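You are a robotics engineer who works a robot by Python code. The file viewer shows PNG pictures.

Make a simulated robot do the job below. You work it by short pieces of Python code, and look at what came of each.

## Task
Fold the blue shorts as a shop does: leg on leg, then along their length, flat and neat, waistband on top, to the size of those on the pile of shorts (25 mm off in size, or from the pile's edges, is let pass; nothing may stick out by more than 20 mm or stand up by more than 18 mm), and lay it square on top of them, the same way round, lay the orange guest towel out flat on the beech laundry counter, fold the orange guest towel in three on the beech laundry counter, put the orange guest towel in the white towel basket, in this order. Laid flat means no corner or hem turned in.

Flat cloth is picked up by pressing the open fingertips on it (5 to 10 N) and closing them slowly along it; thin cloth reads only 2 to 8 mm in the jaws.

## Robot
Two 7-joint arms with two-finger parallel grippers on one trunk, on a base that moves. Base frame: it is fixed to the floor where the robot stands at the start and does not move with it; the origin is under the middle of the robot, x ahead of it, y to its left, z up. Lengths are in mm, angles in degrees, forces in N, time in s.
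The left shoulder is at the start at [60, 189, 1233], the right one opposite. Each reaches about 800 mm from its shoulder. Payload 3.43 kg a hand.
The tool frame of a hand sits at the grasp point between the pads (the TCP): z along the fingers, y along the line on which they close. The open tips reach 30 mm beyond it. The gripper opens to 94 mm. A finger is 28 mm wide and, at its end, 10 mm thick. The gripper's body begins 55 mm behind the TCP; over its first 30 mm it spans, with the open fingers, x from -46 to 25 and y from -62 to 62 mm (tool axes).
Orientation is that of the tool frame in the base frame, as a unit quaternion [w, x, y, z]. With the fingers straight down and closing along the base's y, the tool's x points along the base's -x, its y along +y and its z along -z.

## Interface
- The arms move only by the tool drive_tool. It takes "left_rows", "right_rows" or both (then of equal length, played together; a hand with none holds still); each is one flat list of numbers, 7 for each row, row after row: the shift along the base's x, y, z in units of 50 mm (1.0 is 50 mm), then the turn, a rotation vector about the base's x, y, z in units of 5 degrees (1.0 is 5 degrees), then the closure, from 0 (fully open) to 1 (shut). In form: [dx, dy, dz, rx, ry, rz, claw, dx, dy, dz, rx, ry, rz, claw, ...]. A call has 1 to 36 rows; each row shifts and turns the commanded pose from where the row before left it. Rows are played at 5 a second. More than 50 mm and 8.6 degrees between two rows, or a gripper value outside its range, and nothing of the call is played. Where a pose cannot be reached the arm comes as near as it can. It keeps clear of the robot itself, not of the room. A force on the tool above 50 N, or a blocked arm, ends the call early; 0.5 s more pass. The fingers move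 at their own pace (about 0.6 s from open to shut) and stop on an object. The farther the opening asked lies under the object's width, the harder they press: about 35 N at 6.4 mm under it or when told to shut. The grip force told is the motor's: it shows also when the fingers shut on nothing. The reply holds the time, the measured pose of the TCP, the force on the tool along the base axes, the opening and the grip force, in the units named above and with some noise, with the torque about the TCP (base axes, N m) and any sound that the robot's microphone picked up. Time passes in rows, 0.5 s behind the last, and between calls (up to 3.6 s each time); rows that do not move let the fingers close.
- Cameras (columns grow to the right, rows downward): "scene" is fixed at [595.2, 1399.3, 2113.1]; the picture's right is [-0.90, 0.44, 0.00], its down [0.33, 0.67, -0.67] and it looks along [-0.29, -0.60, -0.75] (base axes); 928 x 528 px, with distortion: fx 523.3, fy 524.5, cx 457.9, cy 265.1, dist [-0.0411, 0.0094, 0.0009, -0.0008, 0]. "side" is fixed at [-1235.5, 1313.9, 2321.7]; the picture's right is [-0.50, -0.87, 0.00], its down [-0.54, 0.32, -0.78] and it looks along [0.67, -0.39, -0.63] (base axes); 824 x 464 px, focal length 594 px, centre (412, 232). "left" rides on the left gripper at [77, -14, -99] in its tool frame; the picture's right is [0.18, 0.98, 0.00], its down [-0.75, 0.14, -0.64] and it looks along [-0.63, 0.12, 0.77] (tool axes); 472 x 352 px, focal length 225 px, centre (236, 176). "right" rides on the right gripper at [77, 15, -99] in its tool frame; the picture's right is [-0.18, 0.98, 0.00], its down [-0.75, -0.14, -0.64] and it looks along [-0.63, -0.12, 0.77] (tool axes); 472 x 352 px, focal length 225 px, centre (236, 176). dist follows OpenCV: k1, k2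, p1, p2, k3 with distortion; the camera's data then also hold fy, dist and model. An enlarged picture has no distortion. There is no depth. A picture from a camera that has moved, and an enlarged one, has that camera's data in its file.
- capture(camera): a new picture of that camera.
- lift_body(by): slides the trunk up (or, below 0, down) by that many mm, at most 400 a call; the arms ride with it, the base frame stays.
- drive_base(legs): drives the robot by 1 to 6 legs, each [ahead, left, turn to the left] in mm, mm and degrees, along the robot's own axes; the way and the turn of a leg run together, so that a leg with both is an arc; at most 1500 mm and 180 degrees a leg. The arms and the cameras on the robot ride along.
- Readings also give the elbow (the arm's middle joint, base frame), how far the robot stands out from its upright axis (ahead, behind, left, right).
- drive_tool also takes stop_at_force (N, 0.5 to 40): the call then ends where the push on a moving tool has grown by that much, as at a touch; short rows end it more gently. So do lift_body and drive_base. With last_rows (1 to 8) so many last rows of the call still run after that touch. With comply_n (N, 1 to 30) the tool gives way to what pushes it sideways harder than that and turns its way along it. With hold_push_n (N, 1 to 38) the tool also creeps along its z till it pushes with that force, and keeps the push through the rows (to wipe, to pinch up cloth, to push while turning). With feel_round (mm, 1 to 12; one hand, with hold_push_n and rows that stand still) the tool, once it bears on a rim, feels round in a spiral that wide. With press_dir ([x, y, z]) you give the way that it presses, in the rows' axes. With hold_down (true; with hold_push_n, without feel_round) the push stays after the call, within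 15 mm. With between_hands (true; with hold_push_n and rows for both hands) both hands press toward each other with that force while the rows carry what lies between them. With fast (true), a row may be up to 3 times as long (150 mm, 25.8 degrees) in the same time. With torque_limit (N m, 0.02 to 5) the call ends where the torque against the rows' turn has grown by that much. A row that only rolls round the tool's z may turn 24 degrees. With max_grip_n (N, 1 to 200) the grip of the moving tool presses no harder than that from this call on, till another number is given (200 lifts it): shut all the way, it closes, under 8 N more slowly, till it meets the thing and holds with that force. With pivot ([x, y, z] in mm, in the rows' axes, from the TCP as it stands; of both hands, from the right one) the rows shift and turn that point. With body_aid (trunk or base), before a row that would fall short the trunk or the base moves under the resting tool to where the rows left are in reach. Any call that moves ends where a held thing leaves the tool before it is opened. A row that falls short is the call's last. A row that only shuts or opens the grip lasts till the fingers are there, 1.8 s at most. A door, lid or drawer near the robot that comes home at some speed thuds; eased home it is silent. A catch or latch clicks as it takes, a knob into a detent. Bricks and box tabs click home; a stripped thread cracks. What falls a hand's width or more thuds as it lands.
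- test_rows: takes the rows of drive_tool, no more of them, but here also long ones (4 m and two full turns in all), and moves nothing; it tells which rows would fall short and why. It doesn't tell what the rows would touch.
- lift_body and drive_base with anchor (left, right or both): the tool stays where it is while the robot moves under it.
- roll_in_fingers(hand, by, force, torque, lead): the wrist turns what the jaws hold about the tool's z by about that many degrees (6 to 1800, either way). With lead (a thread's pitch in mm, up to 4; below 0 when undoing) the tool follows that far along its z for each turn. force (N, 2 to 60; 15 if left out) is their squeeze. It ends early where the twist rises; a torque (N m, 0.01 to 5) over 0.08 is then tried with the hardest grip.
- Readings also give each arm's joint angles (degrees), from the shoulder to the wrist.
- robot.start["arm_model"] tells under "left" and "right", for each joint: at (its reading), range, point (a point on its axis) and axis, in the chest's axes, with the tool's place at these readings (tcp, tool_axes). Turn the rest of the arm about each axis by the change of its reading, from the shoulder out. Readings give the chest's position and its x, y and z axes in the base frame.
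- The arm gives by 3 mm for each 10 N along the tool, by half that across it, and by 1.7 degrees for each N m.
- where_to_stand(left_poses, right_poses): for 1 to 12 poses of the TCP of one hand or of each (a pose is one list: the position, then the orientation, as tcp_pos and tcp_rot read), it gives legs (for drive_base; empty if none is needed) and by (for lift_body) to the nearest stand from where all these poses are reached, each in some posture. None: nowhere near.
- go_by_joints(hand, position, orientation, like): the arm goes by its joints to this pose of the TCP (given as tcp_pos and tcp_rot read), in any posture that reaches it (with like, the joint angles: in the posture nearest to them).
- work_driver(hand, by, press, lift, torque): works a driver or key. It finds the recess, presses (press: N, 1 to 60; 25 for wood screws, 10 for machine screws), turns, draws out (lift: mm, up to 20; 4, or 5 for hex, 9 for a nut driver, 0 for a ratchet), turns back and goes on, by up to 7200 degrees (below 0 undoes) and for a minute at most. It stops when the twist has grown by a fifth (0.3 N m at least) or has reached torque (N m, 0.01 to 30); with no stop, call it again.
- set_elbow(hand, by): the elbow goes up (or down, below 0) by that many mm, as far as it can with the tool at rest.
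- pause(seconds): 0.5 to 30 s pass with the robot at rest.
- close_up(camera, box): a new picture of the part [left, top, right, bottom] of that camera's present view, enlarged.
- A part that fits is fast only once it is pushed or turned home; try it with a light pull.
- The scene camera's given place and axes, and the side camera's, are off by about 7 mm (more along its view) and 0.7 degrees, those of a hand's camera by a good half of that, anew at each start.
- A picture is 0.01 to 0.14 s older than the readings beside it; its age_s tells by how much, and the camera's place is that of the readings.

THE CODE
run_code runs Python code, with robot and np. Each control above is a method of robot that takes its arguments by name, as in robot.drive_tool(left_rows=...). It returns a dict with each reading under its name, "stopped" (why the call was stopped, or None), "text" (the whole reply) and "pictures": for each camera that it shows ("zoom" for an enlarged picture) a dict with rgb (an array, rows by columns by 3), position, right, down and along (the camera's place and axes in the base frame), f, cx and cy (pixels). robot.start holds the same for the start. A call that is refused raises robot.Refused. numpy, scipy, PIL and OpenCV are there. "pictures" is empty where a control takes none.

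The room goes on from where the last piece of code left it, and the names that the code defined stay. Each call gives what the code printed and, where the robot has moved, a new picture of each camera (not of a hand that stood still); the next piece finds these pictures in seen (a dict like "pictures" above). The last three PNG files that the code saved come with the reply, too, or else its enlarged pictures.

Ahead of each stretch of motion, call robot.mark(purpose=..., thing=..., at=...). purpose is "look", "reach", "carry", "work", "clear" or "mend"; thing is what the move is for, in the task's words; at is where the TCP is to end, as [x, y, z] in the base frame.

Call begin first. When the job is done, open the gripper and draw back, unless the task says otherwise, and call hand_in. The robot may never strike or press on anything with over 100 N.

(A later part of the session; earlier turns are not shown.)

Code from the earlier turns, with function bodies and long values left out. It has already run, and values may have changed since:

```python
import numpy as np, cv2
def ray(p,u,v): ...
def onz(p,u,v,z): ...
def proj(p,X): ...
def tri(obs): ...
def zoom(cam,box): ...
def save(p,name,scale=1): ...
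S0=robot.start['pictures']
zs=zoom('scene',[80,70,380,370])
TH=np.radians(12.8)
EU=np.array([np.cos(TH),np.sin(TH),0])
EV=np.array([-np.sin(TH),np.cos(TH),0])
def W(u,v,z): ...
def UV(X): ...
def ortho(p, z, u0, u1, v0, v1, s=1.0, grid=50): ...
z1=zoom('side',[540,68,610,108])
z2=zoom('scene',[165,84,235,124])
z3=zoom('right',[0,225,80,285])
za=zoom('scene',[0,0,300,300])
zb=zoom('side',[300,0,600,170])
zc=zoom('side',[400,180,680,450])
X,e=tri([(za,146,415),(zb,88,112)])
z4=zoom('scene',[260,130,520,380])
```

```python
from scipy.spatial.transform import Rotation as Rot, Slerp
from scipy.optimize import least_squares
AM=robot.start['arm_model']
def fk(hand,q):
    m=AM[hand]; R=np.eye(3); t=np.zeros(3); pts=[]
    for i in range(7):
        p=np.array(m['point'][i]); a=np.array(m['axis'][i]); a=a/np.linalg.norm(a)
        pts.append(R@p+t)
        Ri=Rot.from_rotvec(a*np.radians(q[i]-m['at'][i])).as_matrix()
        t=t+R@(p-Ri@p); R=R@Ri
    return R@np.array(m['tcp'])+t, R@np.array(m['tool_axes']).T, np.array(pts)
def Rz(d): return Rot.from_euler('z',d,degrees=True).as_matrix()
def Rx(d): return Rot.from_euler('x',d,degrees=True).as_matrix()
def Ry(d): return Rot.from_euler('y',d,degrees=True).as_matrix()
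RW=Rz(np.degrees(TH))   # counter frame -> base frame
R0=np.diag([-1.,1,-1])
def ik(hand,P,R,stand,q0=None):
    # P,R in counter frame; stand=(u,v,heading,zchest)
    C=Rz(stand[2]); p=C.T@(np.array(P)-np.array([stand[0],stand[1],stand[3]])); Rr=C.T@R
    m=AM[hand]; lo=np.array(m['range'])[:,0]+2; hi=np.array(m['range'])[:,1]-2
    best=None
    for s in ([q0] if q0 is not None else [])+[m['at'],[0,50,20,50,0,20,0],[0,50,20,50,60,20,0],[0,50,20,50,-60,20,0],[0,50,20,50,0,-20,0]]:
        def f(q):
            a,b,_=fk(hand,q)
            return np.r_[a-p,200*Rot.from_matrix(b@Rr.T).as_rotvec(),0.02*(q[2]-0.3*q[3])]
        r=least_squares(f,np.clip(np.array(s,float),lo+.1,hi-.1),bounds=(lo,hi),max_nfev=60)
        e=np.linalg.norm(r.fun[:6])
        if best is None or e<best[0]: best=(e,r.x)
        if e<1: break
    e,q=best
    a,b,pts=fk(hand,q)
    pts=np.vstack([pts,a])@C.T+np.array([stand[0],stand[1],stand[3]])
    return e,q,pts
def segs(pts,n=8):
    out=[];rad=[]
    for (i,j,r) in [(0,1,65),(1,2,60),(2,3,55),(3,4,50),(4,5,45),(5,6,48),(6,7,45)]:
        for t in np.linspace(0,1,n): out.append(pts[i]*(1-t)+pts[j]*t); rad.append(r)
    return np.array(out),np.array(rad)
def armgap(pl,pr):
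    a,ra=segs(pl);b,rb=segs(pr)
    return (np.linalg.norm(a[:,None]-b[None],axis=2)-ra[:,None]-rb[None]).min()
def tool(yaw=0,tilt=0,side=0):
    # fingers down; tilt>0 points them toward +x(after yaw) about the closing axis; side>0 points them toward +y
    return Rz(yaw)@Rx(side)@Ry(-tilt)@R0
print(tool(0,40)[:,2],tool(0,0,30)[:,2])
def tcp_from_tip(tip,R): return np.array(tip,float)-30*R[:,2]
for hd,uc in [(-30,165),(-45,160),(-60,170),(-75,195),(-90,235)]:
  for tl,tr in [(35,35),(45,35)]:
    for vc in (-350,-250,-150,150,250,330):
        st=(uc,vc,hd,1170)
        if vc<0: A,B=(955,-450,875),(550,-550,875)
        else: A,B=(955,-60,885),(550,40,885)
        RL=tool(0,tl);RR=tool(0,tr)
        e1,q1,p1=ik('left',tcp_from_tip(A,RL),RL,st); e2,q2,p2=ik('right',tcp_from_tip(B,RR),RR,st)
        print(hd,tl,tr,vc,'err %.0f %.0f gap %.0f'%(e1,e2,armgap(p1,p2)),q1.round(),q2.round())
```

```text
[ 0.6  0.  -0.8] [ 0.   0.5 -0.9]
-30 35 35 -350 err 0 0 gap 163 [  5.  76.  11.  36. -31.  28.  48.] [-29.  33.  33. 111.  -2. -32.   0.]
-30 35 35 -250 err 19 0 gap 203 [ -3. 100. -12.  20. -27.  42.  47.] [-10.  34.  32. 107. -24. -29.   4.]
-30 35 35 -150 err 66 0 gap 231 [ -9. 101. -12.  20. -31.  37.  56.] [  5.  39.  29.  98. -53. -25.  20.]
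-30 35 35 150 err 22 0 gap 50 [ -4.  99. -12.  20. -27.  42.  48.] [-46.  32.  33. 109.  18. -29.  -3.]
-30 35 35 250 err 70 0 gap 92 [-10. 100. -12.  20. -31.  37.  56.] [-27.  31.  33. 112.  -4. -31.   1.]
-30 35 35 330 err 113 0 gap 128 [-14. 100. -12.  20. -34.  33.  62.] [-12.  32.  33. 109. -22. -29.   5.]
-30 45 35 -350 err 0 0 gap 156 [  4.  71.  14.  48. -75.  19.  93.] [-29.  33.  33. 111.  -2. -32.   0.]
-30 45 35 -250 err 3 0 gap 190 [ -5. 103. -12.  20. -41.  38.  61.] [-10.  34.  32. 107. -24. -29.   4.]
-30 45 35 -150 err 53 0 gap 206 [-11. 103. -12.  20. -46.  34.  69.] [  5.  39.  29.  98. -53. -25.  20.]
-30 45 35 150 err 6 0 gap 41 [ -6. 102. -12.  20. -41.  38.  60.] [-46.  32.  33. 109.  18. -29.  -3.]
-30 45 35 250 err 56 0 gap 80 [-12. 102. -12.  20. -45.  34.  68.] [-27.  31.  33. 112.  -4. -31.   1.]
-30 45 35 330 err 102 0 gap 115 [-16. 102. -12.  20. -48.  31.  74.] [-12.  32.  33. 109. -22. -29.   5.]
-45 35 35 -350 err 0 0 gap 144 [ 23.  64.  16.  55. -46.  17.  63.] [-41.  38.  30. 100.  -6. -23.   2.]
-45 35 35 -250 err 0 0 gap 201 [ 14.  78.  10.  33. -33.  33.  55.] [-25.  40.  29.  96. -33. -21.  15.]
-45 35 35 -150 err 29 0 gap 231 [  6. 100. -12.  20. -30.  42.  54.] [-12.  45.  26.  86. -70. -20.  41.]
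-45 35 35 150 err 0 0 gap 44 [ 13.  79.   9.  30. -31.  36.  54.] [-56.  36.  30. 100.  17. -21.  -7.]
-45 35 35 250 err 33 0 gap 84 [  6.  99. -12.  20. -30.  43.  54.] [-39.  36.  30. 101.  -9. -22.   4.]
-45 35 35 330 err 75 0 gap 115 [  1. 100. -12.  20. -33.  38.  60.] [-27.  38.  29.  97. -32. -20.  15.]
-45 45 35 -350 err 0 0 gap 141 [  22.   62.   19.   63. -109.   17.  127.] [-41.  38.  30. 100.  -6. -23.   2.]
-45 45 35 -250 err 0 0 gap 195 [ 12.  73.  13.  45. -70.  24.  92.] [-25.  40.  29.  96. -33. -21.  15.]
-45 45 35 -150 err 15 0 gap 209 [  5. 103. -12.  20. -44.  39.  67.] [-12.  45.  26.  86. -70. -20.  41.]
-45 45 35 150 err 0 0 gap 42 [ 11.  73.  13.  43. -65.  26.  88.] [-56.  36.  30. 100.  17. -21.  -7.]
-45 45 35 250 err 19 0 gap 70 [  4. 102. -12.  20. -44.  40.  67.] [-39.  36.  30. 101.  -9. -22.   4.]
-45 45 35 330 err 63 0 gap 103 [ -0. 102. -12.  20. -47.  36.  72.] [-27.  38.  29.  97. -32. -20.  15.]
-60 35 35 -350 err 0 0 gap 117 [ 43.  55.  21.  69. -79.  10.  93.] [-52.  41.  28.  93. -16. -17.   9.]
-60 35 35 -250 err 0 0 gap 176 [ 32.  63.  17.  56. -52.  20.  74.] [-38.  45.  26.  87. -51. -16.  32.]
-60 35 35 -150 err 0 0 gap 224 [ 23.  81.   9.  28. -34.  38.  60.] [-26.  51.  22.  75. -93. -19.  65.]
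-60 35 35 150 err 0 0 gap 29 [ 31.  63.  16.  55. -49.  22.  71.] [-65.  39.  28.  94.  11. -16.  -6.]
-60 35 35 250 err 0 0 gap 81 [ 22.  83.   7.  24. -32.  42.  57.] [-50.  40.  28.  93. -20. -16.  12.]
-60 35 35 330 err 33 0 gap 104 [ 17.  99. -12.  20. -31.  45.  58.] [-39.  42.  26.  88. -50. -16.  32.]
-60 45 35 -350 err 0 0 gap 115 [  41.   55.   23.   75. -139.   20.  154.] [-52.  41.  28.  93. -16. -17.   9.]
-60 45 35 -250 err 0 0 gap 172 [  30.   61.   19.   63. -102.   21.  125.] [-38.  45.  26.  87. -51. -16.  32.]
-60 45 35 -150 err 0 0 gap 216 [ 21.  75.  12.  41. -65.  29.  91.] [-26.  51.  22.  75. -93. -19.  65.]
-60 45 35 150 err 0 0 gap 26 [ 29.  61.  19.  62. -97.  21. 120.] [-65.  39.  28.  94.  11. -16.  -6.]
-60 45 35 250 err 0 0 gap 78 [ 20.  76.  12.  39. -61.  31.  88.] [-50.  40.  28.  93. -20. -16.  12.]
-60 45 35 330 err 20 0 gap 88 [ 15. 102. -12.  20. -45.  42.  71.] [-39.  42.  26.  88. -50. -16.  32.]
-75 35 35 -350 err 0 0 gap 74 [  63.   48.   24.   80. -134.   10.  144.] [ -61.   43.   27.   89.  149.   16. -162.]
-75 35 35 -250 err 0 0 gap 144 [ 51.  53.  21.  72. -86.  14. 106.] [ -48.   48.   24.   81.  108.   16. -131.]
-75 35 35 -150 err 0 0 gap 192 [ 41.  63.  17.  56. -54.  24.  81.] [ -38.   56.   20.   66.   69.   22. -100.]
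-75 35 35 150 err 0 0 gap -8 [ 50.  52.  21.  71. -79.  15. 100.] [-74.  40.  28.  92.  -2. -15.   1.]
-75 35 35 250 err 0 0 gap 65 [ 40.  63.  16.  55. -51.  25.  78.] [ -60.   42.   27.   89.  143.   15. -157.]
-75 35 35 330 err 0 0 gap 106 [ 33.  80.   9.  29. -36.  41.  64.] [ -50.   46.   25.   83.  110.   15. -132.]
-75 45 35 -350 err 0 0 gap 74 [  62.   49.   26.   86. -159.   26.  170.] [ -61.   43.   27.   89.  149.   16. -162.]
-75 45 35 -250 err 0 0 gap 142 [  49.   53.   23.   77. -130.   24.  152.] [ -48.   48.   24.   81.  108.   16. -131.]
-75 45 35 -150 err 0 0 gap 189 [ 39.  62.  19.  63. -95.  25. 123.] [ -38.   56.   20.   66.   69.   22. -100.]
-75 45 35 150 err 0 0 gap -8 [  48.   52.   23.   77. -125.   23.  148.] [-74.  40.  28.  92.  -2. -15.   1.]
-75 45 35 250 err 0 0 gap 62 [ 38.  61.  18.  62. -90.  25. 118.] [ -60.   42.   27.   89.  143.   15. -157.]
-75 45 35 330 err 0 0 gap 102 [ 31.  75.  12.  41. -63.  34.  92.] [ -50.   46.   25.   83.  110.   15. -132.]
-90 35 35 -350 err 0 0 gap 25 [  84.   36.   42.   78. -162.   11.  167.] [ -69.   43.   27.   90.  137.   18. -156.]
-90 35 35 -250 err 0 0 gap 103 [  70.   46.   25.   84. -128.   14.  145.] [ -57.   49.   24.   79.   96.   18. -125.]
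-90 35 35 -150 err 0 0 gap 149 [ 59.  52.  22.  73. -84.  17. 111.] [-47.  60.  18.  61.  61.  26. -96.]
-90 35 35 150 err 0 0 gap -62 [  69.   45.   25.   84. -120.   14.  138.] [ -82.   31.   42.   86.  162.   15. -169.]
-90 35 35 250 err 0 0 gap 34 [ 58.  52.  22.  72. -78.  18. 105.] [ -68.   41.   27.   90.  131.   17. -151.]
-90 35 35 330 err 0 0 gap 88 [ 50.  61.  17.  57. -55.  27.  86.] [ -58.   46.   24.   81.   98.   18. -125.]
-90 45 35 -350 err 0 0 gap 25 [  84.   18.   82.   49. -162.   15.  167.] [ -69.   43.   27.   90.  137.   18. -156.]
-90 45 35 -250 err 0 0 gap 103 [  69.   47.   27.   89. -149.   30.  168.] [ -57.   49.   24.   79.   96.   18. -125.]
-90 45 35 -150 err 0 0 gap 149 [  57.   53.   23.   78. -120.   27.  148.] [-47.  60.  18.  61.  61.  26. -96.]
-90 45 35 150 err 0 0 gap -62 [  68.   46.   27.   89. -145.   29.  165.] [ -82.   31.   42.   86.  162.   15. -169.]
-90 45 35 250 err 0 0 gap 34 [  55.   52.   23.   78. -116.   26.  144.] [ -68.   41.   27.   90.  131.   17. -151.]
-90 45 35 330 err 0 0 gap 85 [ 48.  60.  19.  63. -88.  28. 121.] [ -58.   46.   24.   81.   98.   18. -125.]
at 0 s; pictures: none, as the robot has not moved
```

```python
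def onu(p,a,b,u):
    o,d=ray(p,a,b); return UV(o+d*(u-o@EU)/(d@EU))
def onv(p,a,b,v):
    o,d=ray(p,a,b); return UV(o+d*(v-o@EV)/(d@EV))
sc,sd=S0['scene'],S0['side']
for n,a,b in [('sink front right',(360,283),(420,213)),('sink front left',(469,404),(313,276)),('mug',(570,510),(214,308)),('blue mat corner',(575,461),(262,338))]:
    X,e=tri([(sc,*a),(sd,*b)]);print(n,UV(X),e)
X,e=tri([(z4,632,359),(zc,404,371)]);print('base top plate rear-left',X,e)
for u in (420,440,465): print('door bottom',onu(zc,293,186,u),'door left',onu(zc,268,150,u),'handle',onu(zc,386,112,u))
print('washer foot',UV(onz(zc,240,268,0)))
zl=zoom('left',[100,20,320,130]); save(zl,'a.png',2)
for z in (500,520,540,560): print(z,'door outer',UV(onz(S0['left'],200,34,z)),'handle',UV(onz(S0['left'],130,32,z)))
zt=zoom('scene',[540,310,780,528]); save(zt,'b.png')
```

```text
sink front right [472.8 226.9 862.5] [3.0, 3.0]
sink front left [468.6 756.4 858. ] [0.7, 0.7]
mug [ 485.7 1116.   938.1] [3.8, 3.8]
blue mat corner [ 358.  1035.1  839.5] [4.8, 4.8]
base top plate rear-left [-138.1   42.5  114. ] [9.3, 9.3]
door bottom [420.  -74.9 277.1] door left [420.   42.  488.5] handle [ 420.  -486.4  316.2]
door bottom [440.  -99.4 246.4] door left [440.   19.3 461. ] handle [ 440.  -517.1  286.2]
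door bottom [ 465.  -129.9  208.1] door left [465.   -9.  426.6] handle [ 465.  -555.3  248.6]
washer foot [471.9  74.9   0. ]
500 door outer [ 354.4 -188.1  500. ] handle [ 341.9 -398.2  500. ]
520 door outer [ 352.  -185.4  520. ] handle [ 339.8 -390.2  520. ]
540 door outer [ 349.6 -182.7  540. ] handle [ 337.7 -382.2  540. ]
560 door outer [ 347.2 -179.9  560. ] handle [ 335.6 -374.2  560. ]
at 0 s; pictures: a.png, b.png
```

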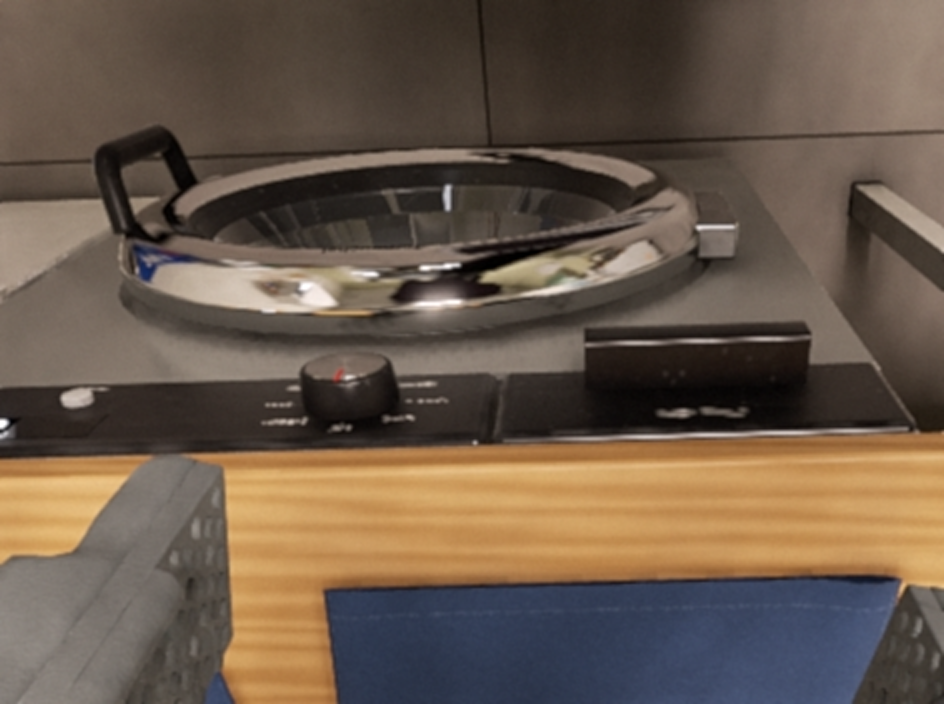

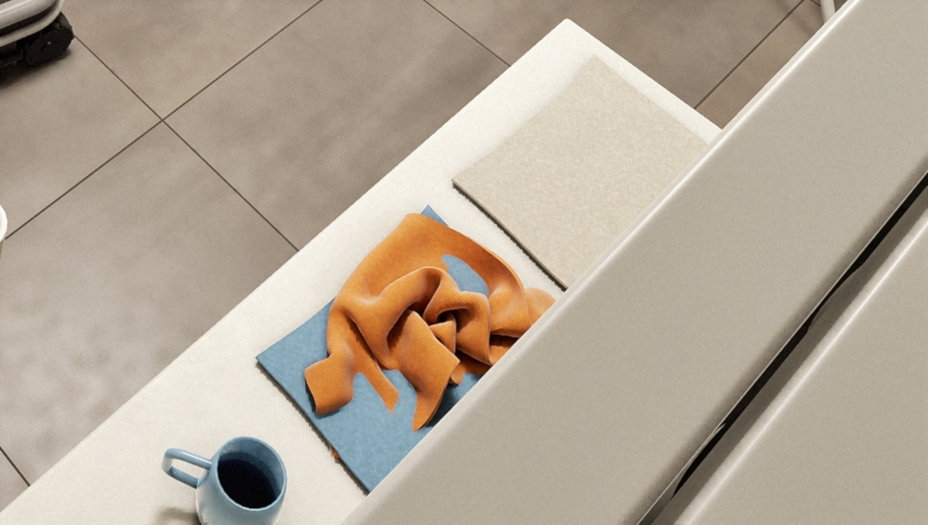

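```python
def crop(p,box,s=4,marks=None,grid=10):
    x0,y0,x1,y1=box
    im=cv2.resize(p['rgb'][y0:y1,x0:x1],None,fx=s,fy=s,interpolation=cv2.INTER_CUBIC).copy()
    if grid:
        for x in range((x0//grid+1)*grid,x1,grid):
            c=int((x-x0+0.5)*s); cv2.line(im,(c,0),(c,6),(255,255,0),1)
            if x%(2*grid)==0: cv2.putText(im,str(x),(c-10,18),0,0.35,(255,255,0),1)
        for y in range((y0//grid+1)*grid,y1,grid):
            c=int((y-y0+0.5)*s); cv2.line(im,(0,c),(6,c),(255,255,0),1)
            if y%(2*grid)==0: cv2.putText(im,str(y),(8,c+4),0,0.35,(255,255,0),1)
    if marks is not None:
        for m in marks: cv2.drawMarker(im,(int((m[0]-x0+0.5)*s),int((m[1]-y0+0.5)*s)),(255,0,0),cv2.MARKER_CROSS,12,1)
    return im
def quat2R(q): return Rot.from_quat([q[1],q[2],q[3],q[0]]).as_matrix()
def R2quat(R): q=Rot.from_matrix(R).as_quat(); return [float(q[3]),float(q[0]),float(q[1]),float(q[2])]
def tips(r,h):
    R=quat2R(r[h+'_tcp_rot']);p=np.array(r[h+'_tcp_pos']);g=r[h+'_finger_gap']/2+5
    return np.array([p+R@[0,s*g,30] for s in (-1,1)])
T=np.vstack([tips(robot.start,'left'),tips(robot.start,'right')])
save(crop(S0['left'],[0,0,472,260],3,proj(S0['left'],T[:2])),'a.png')
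save(crop(S0['right'],[0,0,472,260],3,proj(S0['right'],T[2:])),'b.png')
zsa=zoom('scene',[270,70,400,170]); zda=zoom('side',[470,80,590,150])
save(np.vstack([crop(zsa,[0,0,824,525],1,proj(zsa,T),50),crop(zda,[0,0,824,464],1,proj(zda,T),50)]),'c.png')
print(proj(zsa,T),proj(zda,T))
```

```text
[[420.8 312.9]
 [472.4 403.2]
 [335.4 111.3]
 [378.4 187.4]] [[297.5 332. ]
 [154.5 376.3]
 [630.3 234.2]
 [497.  275. ]]
at 0 s; pictures: a.png, b.png, c.png
```

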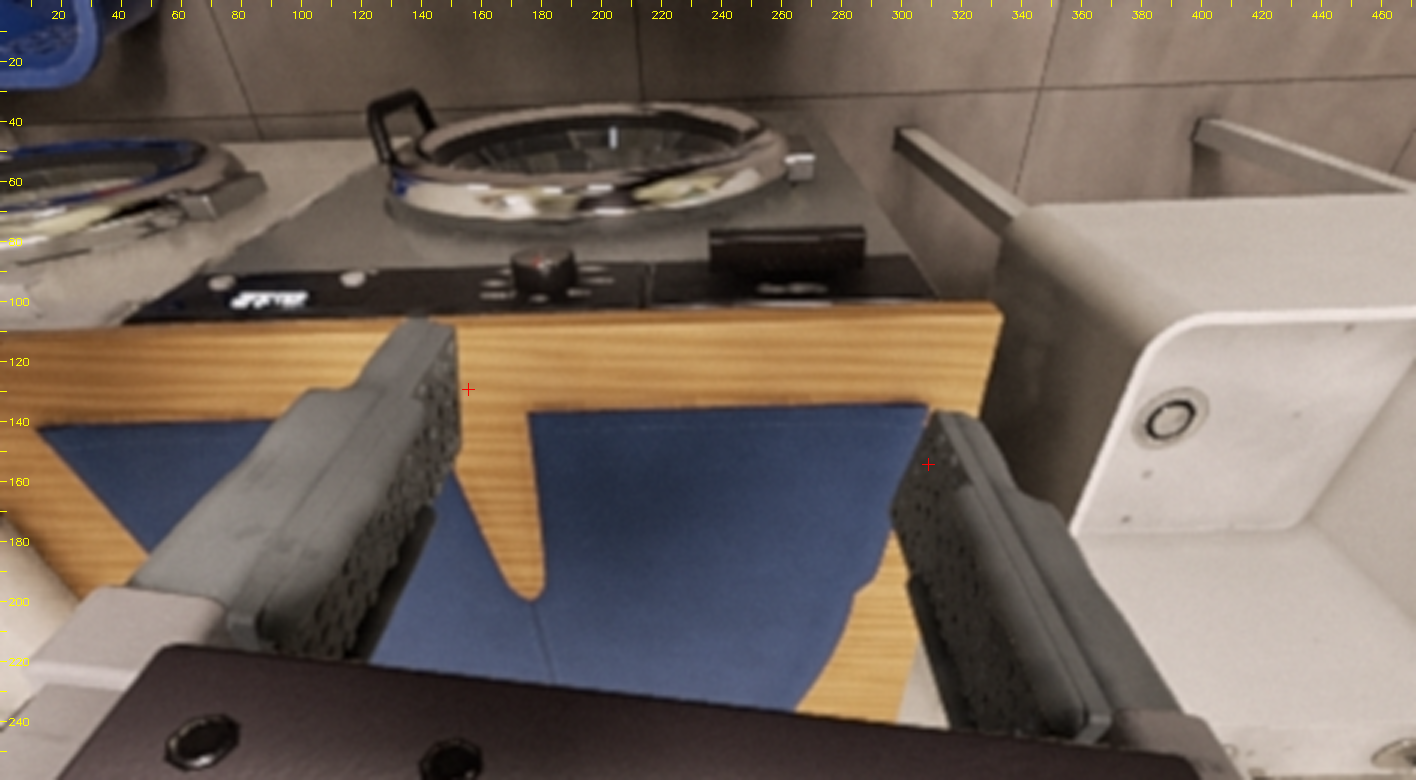

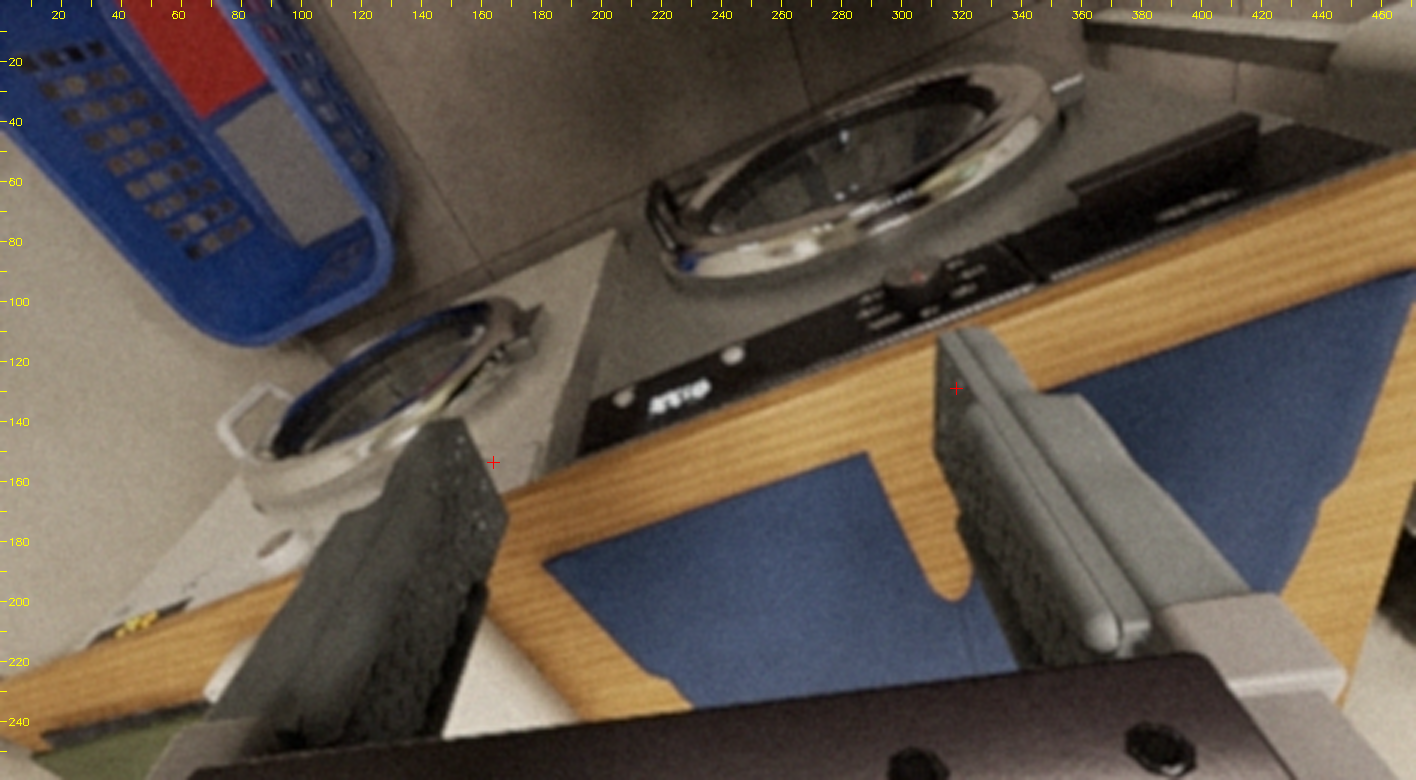

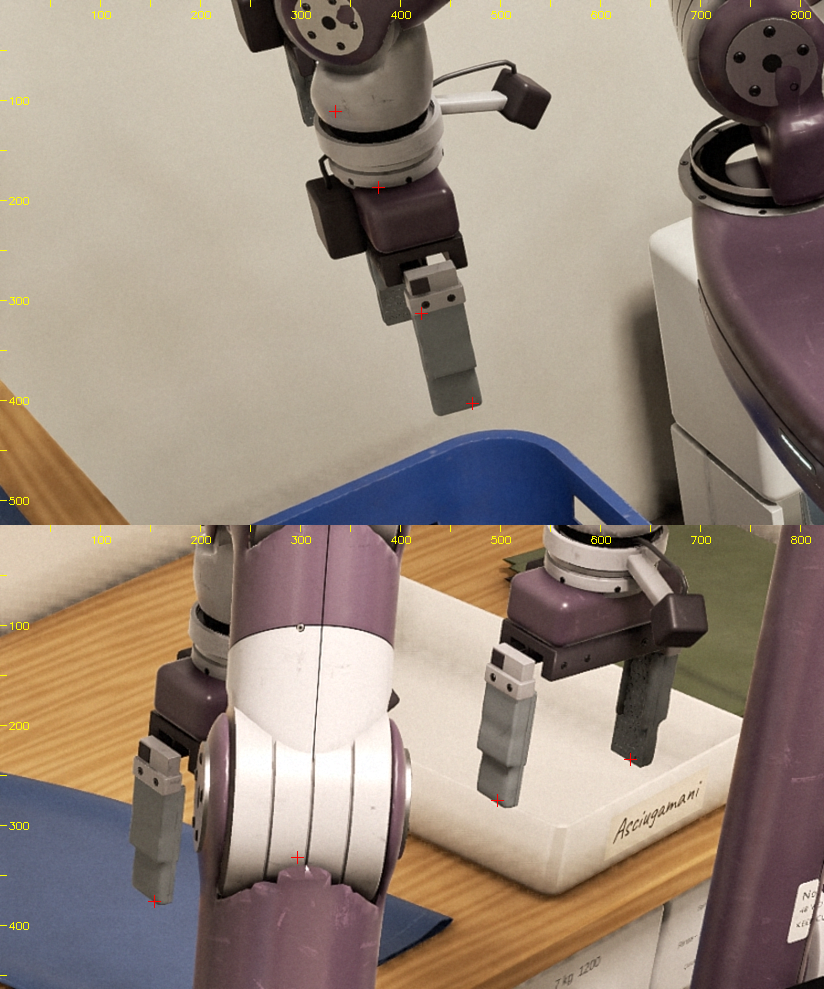

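```python
zs3=zoom('scene',[220,150,380,300]); zd3=zoom('side',[380,100,560,220]); zd4=zoom('side',[370,290,560,400]); zs4=zoom('scene',[330,190,650,380])
save(crop(zs3,[0,0,928,525],1,None,50),'a.png'); save(np.vstack([crop(zd3,[0,0,824,464],1,None,50),crop(zd4,[0,0,824,464],1,None,50)]),'b.png'); save(crop(zs4,[0,0,928,525],1,None,50),'c.png')
```

```text
at 0 s; pictures: a.png, b.png, c.png
```

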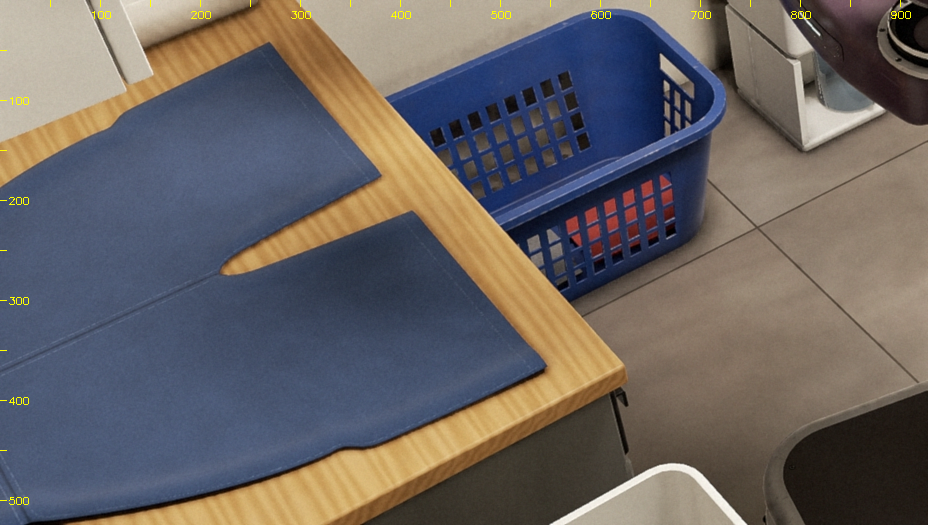

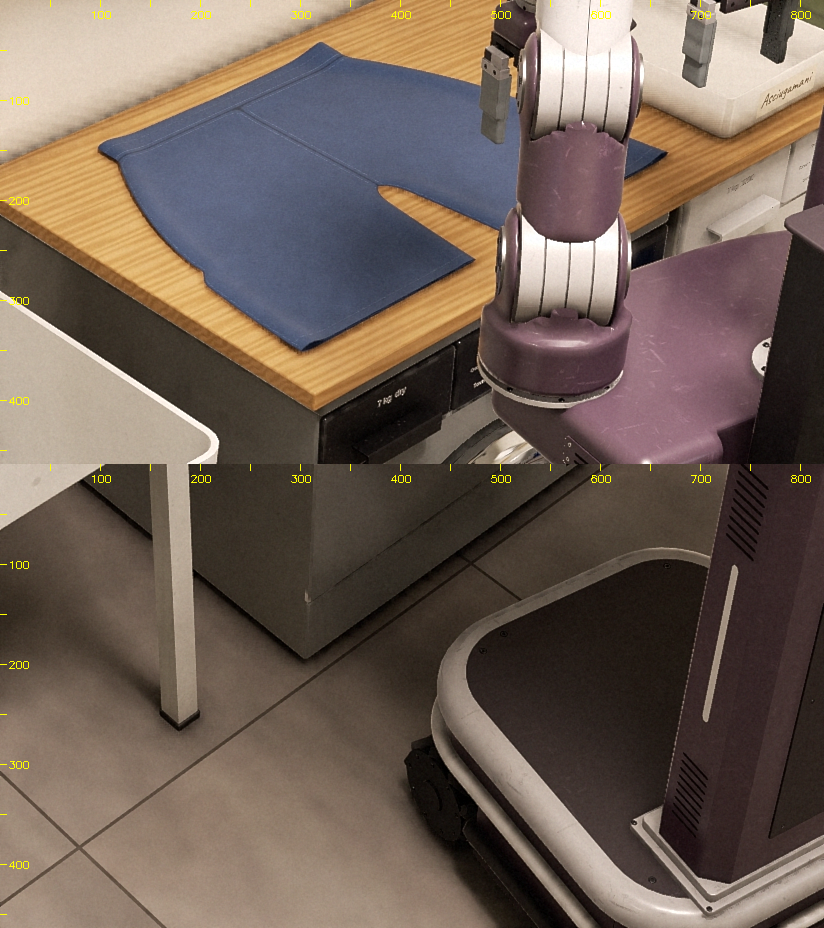

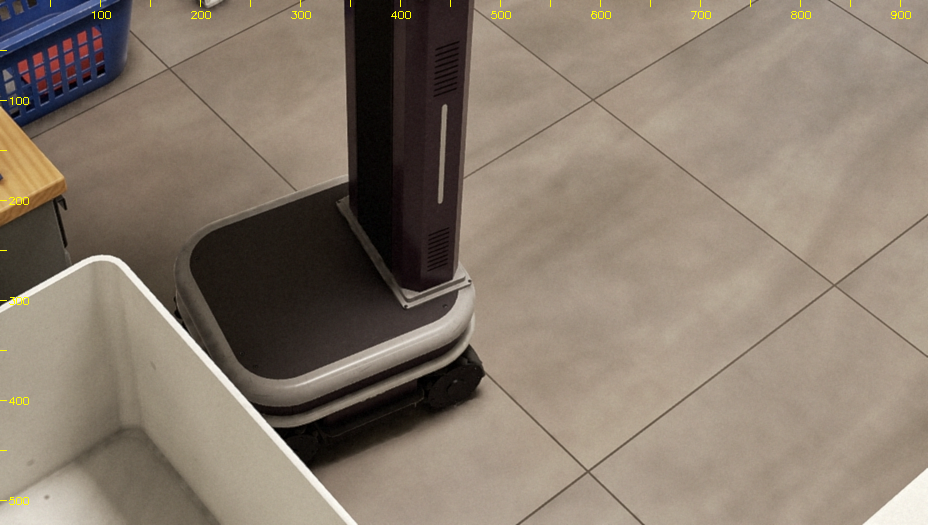

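```python
CAL={k:np.zeros(6) for k in ('scene','side','left','right')}
def corr(p,cam,c=None):
    c=CAL[cam] if c is None else c
    R=np.array([p['right'],p['down'],p['along']],float)
    U,_,Vt=np.linalg.svd(R); R=U@Vt
    q=dict(p); q['position']=np.array(p['position'],float)+R.T@c[:3]
    R2=Rot.from_rotvec(np.radians(c[3:6])).as_matrix()@R
    q['right'],q['down'],q['along']=R2
    return q
L0,R0p=S0['left'],S0['right']
def c3(x,y): return (x/3-0.5,y/3-0.5)
OBS=[ # name, cam, pic, px, sigma px
('hLo','scene',zs3,(546,368),2),('hLo','side',zd3,(303,350),2),('hLo','left',L0,c3(927,405),1),
('hLi','scene',zs3,(414,210),1.5),('hLi','side',zd3,(474,260),1.5),('hLi','left',L0,c3(527,412),.7),
('hRi','scene',zs3,(381,175),1.5),('hRi','right',R0p,c3(866,451),.7),
('hRo','scene',zs3,(268,42),2),('hRo','side',zd3,(667,154),2),('hRo','left',L0,c3(37,429),1),('hRo','right',R0p,c3(542,564),1),
('cro','scene',zs3,(219,271),2),('cro','side',zd3,(378,186),2),('cro','left',L0,c3(531,601),1),('cro','right',R0p,c3(955,602),1),
('cnl','scene',zs3,(626,367),2),('cnl','side',zd3,(315,394),2),('cnl','left',L0,c3(1003,316),1),
('cab','scene',za,(413,305),2),('cab','side',zb,(225,174),2),
('scr','scene',zs4,(407,305),2),('scr','side',zd4,(635,359),2),
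('scr2','scene',zs4,(469,283),2),('scr2','side',zd4,(709,445),2),
('g00','side',zd4,(79,383),1.5),('g00','left',L0,c3(1040,89),1),
('g01','side',zd4,(469,99),1.5),('g01','left',L0,c3(640,102),1),
('g02','left',L0,c3(252,119),1),('g02','right',R0p,c3(483,267),1),
('g12','scene',zs3,(757,227),1.5),('g12','side',zc,(607,240),1.5),
('g10','scene',zs4,(588,471),1.5),('g21','scene',zs4,(593,100),1.5),('g20','scene',zs4,(835,285),1.5),
('t0','scene',zsa,(405,322),5),('t1','scene',zsa,(459,408),4),('t1','side',zda,(157,376),4),('t2','side',zda,(634,237),4),('t3','side',zda,(500,278),4),
]
free=['hLo','hLi','hRi','hRo','cro','cnl','cab','scr','scr2']
cams=['scene','side','left','right']
X0={n:tri([(p,*px) for m,c,p,px,s in OBS if m==n])[0] for n in free}
def unpack(x):
    cs={c:x[6*i:6*i+6] for i,c in enumerate(cams)}
    P={n:x[24+3*i:27+3*i] for i,n in enumerate(free)}
    g=x[24+3*len(free):]
    for i in range(3):
        for j in range(3): P['g%d%d'%(i,j)]=Rz(g[3])@np.array([g[0]-i*g[2],g[1]-j*g[2],0])
    for i in range(4): P['t%d'%i]=T[i]
    return cs,P,g
def res(x,show=False):
    cs,P,g=unpack(x); r=[]
    for n,c,p,px,s in OBS:
        d=proj(corr(p,c,cs[c]),P[n])[0]-px; r+=list(d/s)
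        if show and np.linalg.norm(d/s)>1.5: print(n,c,d)
    for c in cams:
        k=1 if c in('scene','side') else 0.7
        r+=list(cs[c]/(k*np.array([6,6,12,.5,.5,.5])))
    return np.array(r)
x0=np.r_[np.zeros(24),np.concatenate([X0[n] for n in free]),450,460,640,12.8]
r=least_squares(res,x0); res(r.x,True)
cs,P,g=unpack(r.x)
print('cost',r.cost,g)
for c in cams: print(c,np.round(cs[c],2).tolist())
for n in free: print(n,UV(P[n]))
```

```text
cost 9.786215164037474 [433.5 459.1 646.4  12.5]
scene [4.48, 2.6, -2.89, -0.19, -0.1, -0.06]
side [-3.22, -2.51, -1.4, 0.16, -0.14, 0.48]
left [3.6, 1.3, 6.17, 0.48, 0.04, -0.01]
right [4.1, -0.61, 2.07, 0.08, -0.51, -0.01]
hLo [502.9  68.8 881. ]
hLi [ 499.1 -209.1  879.3]
hRi [ 500.2 -279.5  878.7]
hRo [ 498.7 -560.3  881.8]
cro [ 687.6 -246.4  879.2]
cnl [442.9 109.2 874.8]
cab [ 736.3  184.7 1400.3]
scr [-68.3 143.4 255.8]
scr2 [-181.5  167.4  250.8]
at 0 s; pictures: none, as the robot has not moved
```

```python
for c in cams: CAL[c]=cs[c].copy()
TH=np.radians(12.5)
EU=np.array([np.cos(TH),np.sin(TH),0]); EV=np.array([-np.sin(TH),np.cos(TH),0]); RW=Rz(12.5)
def Z(cam,box): return corr(zoom(cam,box),cam)
def C(cam): return corr(robot.capture(camera=cam)['pictures'][cam],cam)
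X,e=tri([(corr(L0,'left'),*c3(815,155)),(corr(zc,'side'),266,140)]);print('hinge',UV(X),e)
X,e=tri([(corr(L0,'left'),*c3(372,108)),(corr(R0p,'right'),*c3(648,200))]);print('handle top',UV(X),e)
for u in (390,400,410): print('door bottom',onu(corr(zc,'side'),293,186,u))
a=Z('scene',[110,150,340,310]); b=Z('side',[375,100,545,200])
save(ortho(a,879,430,1060,-640,130,1.3),'a.png'); save(ortho(b,879,430,1060,-640,130,1.3),'b.png')
print(tri([(corr(zs,'scene'),335,412),(corr(zd3,'side'),99,149)]),tri([(corr(zs,'scene'),271,286),(corr(zd3,'side'),322,43)]))
```

```text
hinge [422.3  36.4 510.6] [5.5, 5.5]
handle top [ 359.  -414.2  498.1] [4.7, 4.7]
door bottom [390.  -46.5 312.1]
door bottom [400.  -58.7 296.7]
door bottom [410.  -70.9 281.3]
(array([966.3, 166.2, 878.7]), [0.3, 0.3]) (array([1044.3, -207.6,  890.5]), [2.0, 2.0])
at 0 s; pictures: a.png, b.png
```

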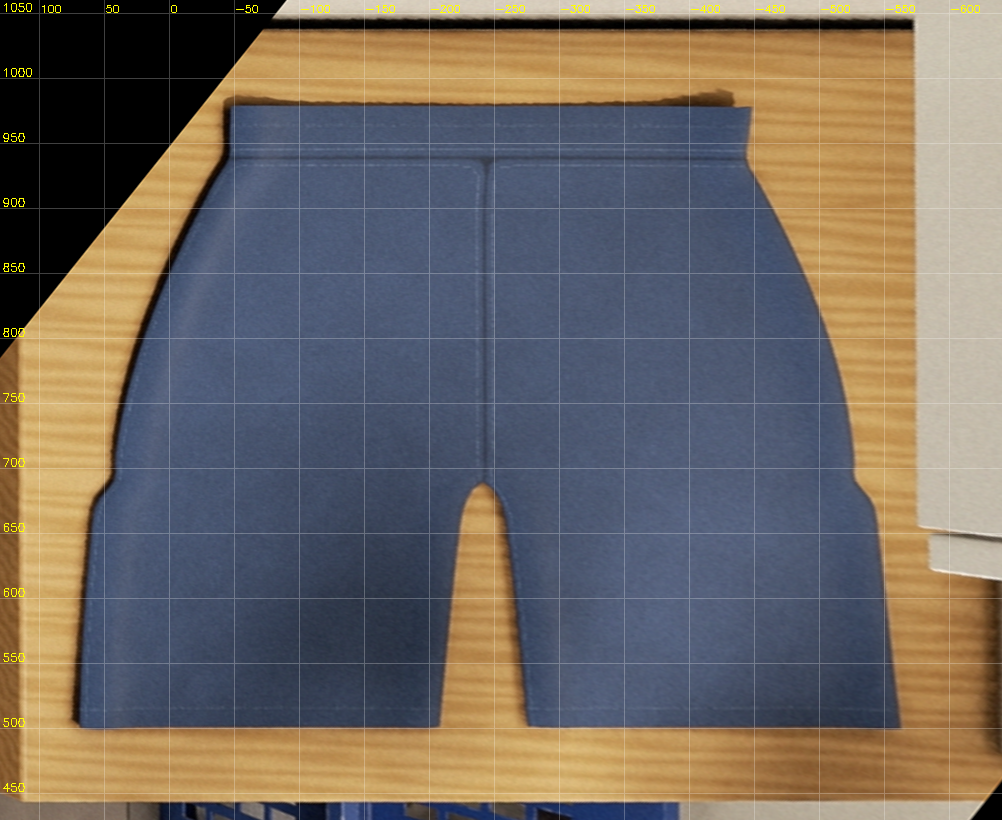

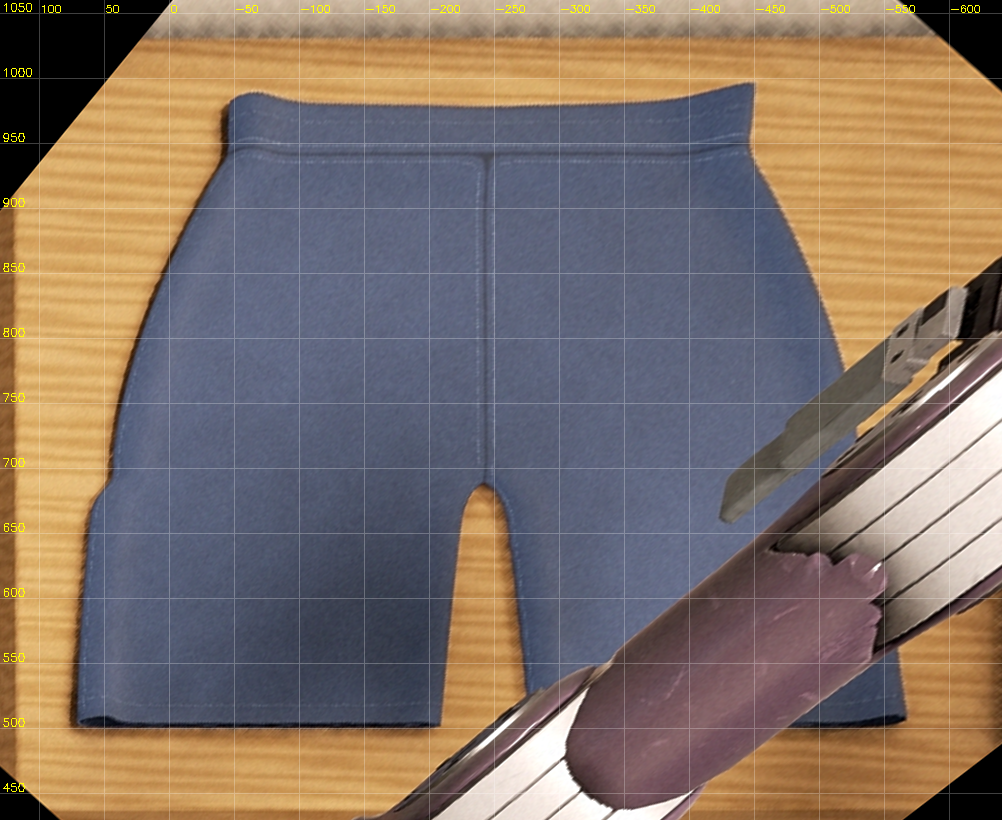

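```python
ZC=875.
FL=Rz(180)
def toolf(yaw=0,tilt=0,side=0,flip=False):
    R=tool(yaw,tilt,side)
    return R@FL if flip else R
qL=[40,60,18,60,-60,25,-90]; qR=[-50,45,25,85,-40,-18,30]
for hd,uc in [(-60,145),(-70,155),(-80,175)]:
  for zc_ in (1233,1170):
    for nm,vc,A,B,sl in [('S',-50,(950,-415,ZC+8),(545,-530,ZC+8),4),('M',-50,(950,-358,ZC+100),(545,-358,ZC+230),-5),('E',180,(950,-89,ZC+18),(545,24,ZC+18),-20)]:
        st=(uc,vc,hd,zc_)
        RL=toolf(0,38,sl,True);RR=tool(0,35,4 if nm=='S' else 0)
        e1,q1,p1=ik('left',tcp_from_tip(A,RL),RL,st,qL); e2,q2,p2=ik('right',tcp_from_tip(B,RR),RR,st,qR)
        print(hd,zc_,nm,'err %.0f %.0f gap %.0f'%(e1,e2,armgap(p1,p2)),q1.round(),q2.round())
```

```text
-60 1233 S err 45 0 gap 233 [  19.  106.  -12.   20.  -40.   38. -116.] [ -19.   76.   14.   46. -126.  -31.   96.]
-60 1233 M err 0 0 gap 107 [  24.   77.    9.   29.  -33.   34. -120.] [ -38.   24.   25.   83. -138.  -19.  121.]
-60 1233 E err 0 0 gap 56 [ 32.  77.  13.  45. -47.   4. -99.] [-58.  51.  26.  86.  -3. -18.   2.]
-60 1170 S err 33 0 gap 232 [  19.  100.  -12.   20.  -37.   44. -121.] [ -19.   65.   16.   52. -129.  -33.  100.]
-60 1170 M err 0 0 gap 101 [  24.   69.   10.   33.  -30.   38. -124.] [ -38.   19.   24.   80. -152.  -27.  136.]
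-60 1170 E err 0 0 gap 60 [  32.   66.   15.   52.  -31.    6. -115.] [-58.  40.  27.  90.  -4. -12.   3.]
-70 1233 S err 19 0 gap 210 [  30.  106.  -12.   20.  -39.   41. -118.] [ -28.   85.    9.   30. -136.  -38.  108.]
-70 1233 M err 0 0 gap 115 [  36.   65.   14.   48.  -44.   24. -108.] [ -45.   29.   23.   78. -141.  -22.  123.]
-70 1233 E err 0 0 gap 36 [  45.   68.   23.   51. -162.    4.   14.] [-65.  53.  25.  82. -11. -15.   7.]
-70 1170 S err 8 0 gap 213 [  30.  100.  -12.   20.  -36.   48. -123.] [ -28.   73.   12.   40. -137.  -39.  109.]
-70 1170 M err 0 0 gap 107 [  36.   57.   15.   50.  -37.   28. -116.] [ -45.   23.   22.   74. -152.  -31.  135.]
-70 1170 E err 0 0 gap 39 [  45.   59.   19.   62. -147.    2.   -1.] [-65.  42.  26.  87. -17. -10.  13.]
-80 1233 S err 0 2 gap 187 [  41.   89.    8.   26.  -46.   37. -110.] [-36. 105. -12.  19.  36.  49. -63.]
-80 1233 M err 0 0 gap 114 [ 48.  57.  18.  61. -61.  18. -92.] [ -52.   31.   22.   75. -141.  -25.  120.]
-80 1233 E err 0 0 gap 11 [  57.   64.   20.   66.   -3.  -12. -147.] [-71.  53.  25.  82. -20. -15.  12.]
-80 1170 S err 0 0 gap 188 [  41.   75.   11.   37.  -46.   37. -109.] [ -36.   81.    8.   26. -142.  -47.  115.]
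-80 1170 M err 0 0 gap 104 [  48.   48.   19.   63.  -47.   21. -107.] [ -52.   26.   21.   71. -151.  -33.  131.]
-80 1170 E err 0 0 gap 13 [  57.   54.   21.   71.   -5.   -8. -146.] [-71.  42.  26.  86. -30. -10.  22.]
at 0 s; pictures: none, as the robot has not moved
```

```python
for zc_ in (1233,1180):
  for tl,tr in [(33,15),(33,25),(38,20)]:
    for nm,st,A,B,sl in [('S',(150,-160,-60),(950,-425,ZC+8),(545,-540,ZC+8),4),('M',(150,-160,-60),(950,-358,ZC+100),(545,-400,ZC+200),0),('E',(160,215,-72),(950,-89,ZC+18),(545,24,ZC+18),-8)]:
        st=st+(zc_,)
        RL=toolf(0,tl,sl,True);RR=tool(0,tr,4 if nm=='S' else 0)
        e1,q1,p1=ik('left',tcp_from_tip(A,RL),RL,st,qL); e2,q2,p2=ik('right',tcp_from_tip(B,RR),RR,st,[-50,45,25,85,0,18,0])
        print(zc_,tl,tr,nm,'err %.0f %.0f gap %.0f'%(e1,e2,armgap(p1,p2)),q1.round(),q2.round())
ST=robot.start
def cur(h,r=None):
    r=ST if r is None else r
    return RW.T@np.array(r[h+'_tcp_pos']), RW.T@quat2R(r[h+'_tcp_rot'])
def stand(r=None):
    r=ST if r is None else r
    x,y,hd=r['robot x, y, heading']; p=UV([x,y,0]); return (p[0],p[1],hd-12.5,r['chest position'][2])
def emul(P,R,st):
    s0=stand(); D=Rz(s0[2]-st[2])
    return D@(np.array(P)-[st[0],st[1],st[3]])+[s0[0],s0[1],s0[3]], D@R
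def row(P0,Ra,P1,Rb,g):
    return list(RW@(np.array(P1)-P0)/50)+list(RW@Rot.from_matrix(Rb@Ra.T).as_rotvec(degrees=True)/5)+[g]
def test(seqL=None,seqR=None):
    kw={}
    for h,seq in (('left',seqL),('right',seqR)):
        if seq is None: continue
        P,R=cur(h); rows=[]
        for (P1,R1,st) in seq:
            if st is not None: P1,R1=emul(P1,R1,st)
            rows+=row(P,R,P1,R1,0); P,R=np.array(P1),R1
        kw[h+'_rows']=[float(x) for x in rows]
    return robot.test_rows(**kw)['text']
sS=(150,-160,-60,1200); sE=(160,215,-72,1200)
RL=lambda s,f=True:toolf(0,35,s,f); RR=lambda s:tool(0,20,s)
PL=lambda A,s:(tcp_from_tip(A,RL(s)),RL(s)); PR=lambda A,s:(tcp_from_tip(A,RR(s)),RR(s))
Rmid=toolf(90,0,0)
print(test([((800,-400,1100),toolf(60,0,0),sS),((880,-425,1000),toolf(0,35,4)@Rz(-120),sS),PL((950,-425,ZC+8),4)+(sS,),PL((950,-358,ZC+100),0)+(sS,),PL((950,-89,ZC+18),-8)+(sE,)],
 [((450,-540,1100),tool(-30,0,0),sS),PR((545,-540,ZC+80),4)+(sS,),PR((545,-540,ZC+8),4)+(sS,),PR((545,-400,ZC+200),0)+(sS,),PR((545,24,ZC+18),0)+(sE,)]))
```

```text
1233 33 15 S err 2 0 gap 190 [  26.  105.  -12.   20.  -30.   45. -130.] [-32.  70.  15.  49.  18.  36. -41.]
1233 33 15 M err 0 0 gap 87 [  33.   61.   15.   51.  -34.   26. -125.] [-49.  33.  21.  71.   5.  40. -15.]
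1233 33 15 E err 0 0 gap 32 [  41.   76.   13.   42.  -33.   20. -119.] [-63.  59.  19.  64.   6.  23. -14.]
1233 33 25 S err 2 0 gap 207 [  26.  105.  -12.   20.  -30.   45. -130.] [-30.  64.  18.  60.  43.  23. -68.]
1233 33 25 M err 0 0 gap 105 [  33.   61.   15.   51.  -34.   26. -125.] [-48.  27.  24.  82.  14.  23. -24.]
1233 33 25 E err 0 0 gap 43 [  41.   76.   13.   42.  -33.   20. -119.] [-62.  55.  22.  74.  46.   6. -54.]
1233 38 20 S err 0 0 gap 196 [  25.   91.    7.   22.  -42.   36. -117.] [-31.  66.  17.  55.  28.  29. -52.]
1233 38 20 M err 0 0 gap 93 [  32.   59.   17.   57.  -54.   21. -105.] [-48.  30.  23.  76.   8.  31. -18.]
1233 38 20 E err 0 0 gap 36 [ 40.  75.  14.  47. -60.  16. -91.] [-63.  57.  21.  70.  14.  14. -22.]
1180 33 15 S err 0 0 gap 190 [  26.   84.    7.   23.  -31.   43. -129.] [-32.  61.  16.  53.  17.  39. -40.]
1180 33 15 M err 0 0 gap 84 [  33.   55.   16.   53.  -30.   30. -131.] [-49.  29.  20.  68.   4.  48. -14.]
1180 33 15 E err 0 0 gap 28 [  41.   67.   14.   47.  -30.   21. -121.] [-63.  51.  20.  67.   5.  27. -13.]
1180 33 25 S err 0 0 gap 209 [  26.   84.    7.   23.  -31.   43. -129.] [-30.  56.  19.  64.  38.  26. -62.]
1180 33 25 M err 0 0 gap 100 [  33.   55.   16.   53.  -30.   30. -131.] [-48.  22.  24.  79.  10.  31. -20.]
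1180 33 25 E err 0 0 gap 41 [  41.   67.   14.   47.  -30.   21. -121.] [-62.  46.  23.  77.  26.   9. -35.]
1180 38 20 S err 0 0 gap 198 [  25.   78.   10.   34.  -44.   35. -115.] [-31.  58.  18.  59.  25.  32. -49.]
1180 38 20 M err 0 0 gap 89 [  32.   52.   17.   58.  -45.   24. -115.] [-48.  25.  22.  74.   6.  39. -16.]
1180 38 20 E err 0 0 gap 33 [ 40.  66.  16.  52. -54.  17. -97.] [-63.  48.  22.  72.  11.  18. -19.]
left hand would fall short: row 1, 2, 3, 4, 5 (row 1: joint 6 at its end (1 is at the shoulder); short by 124.0 mm and 31.0 degrees; another posture of the arm reaches the last pose; with body_aid the robot looks for a place from which the rows are in reach)
right hand would fall short: row 1 (row 1: joint 6 at its end (1 is at the shoulder); short by 46.0 mm and 4.0 degrees; another posture of the arm reaches the last pose; with body_aid the robot looks for a place from which the rows are in reach)
at 0 s; pictures: scene, side
```

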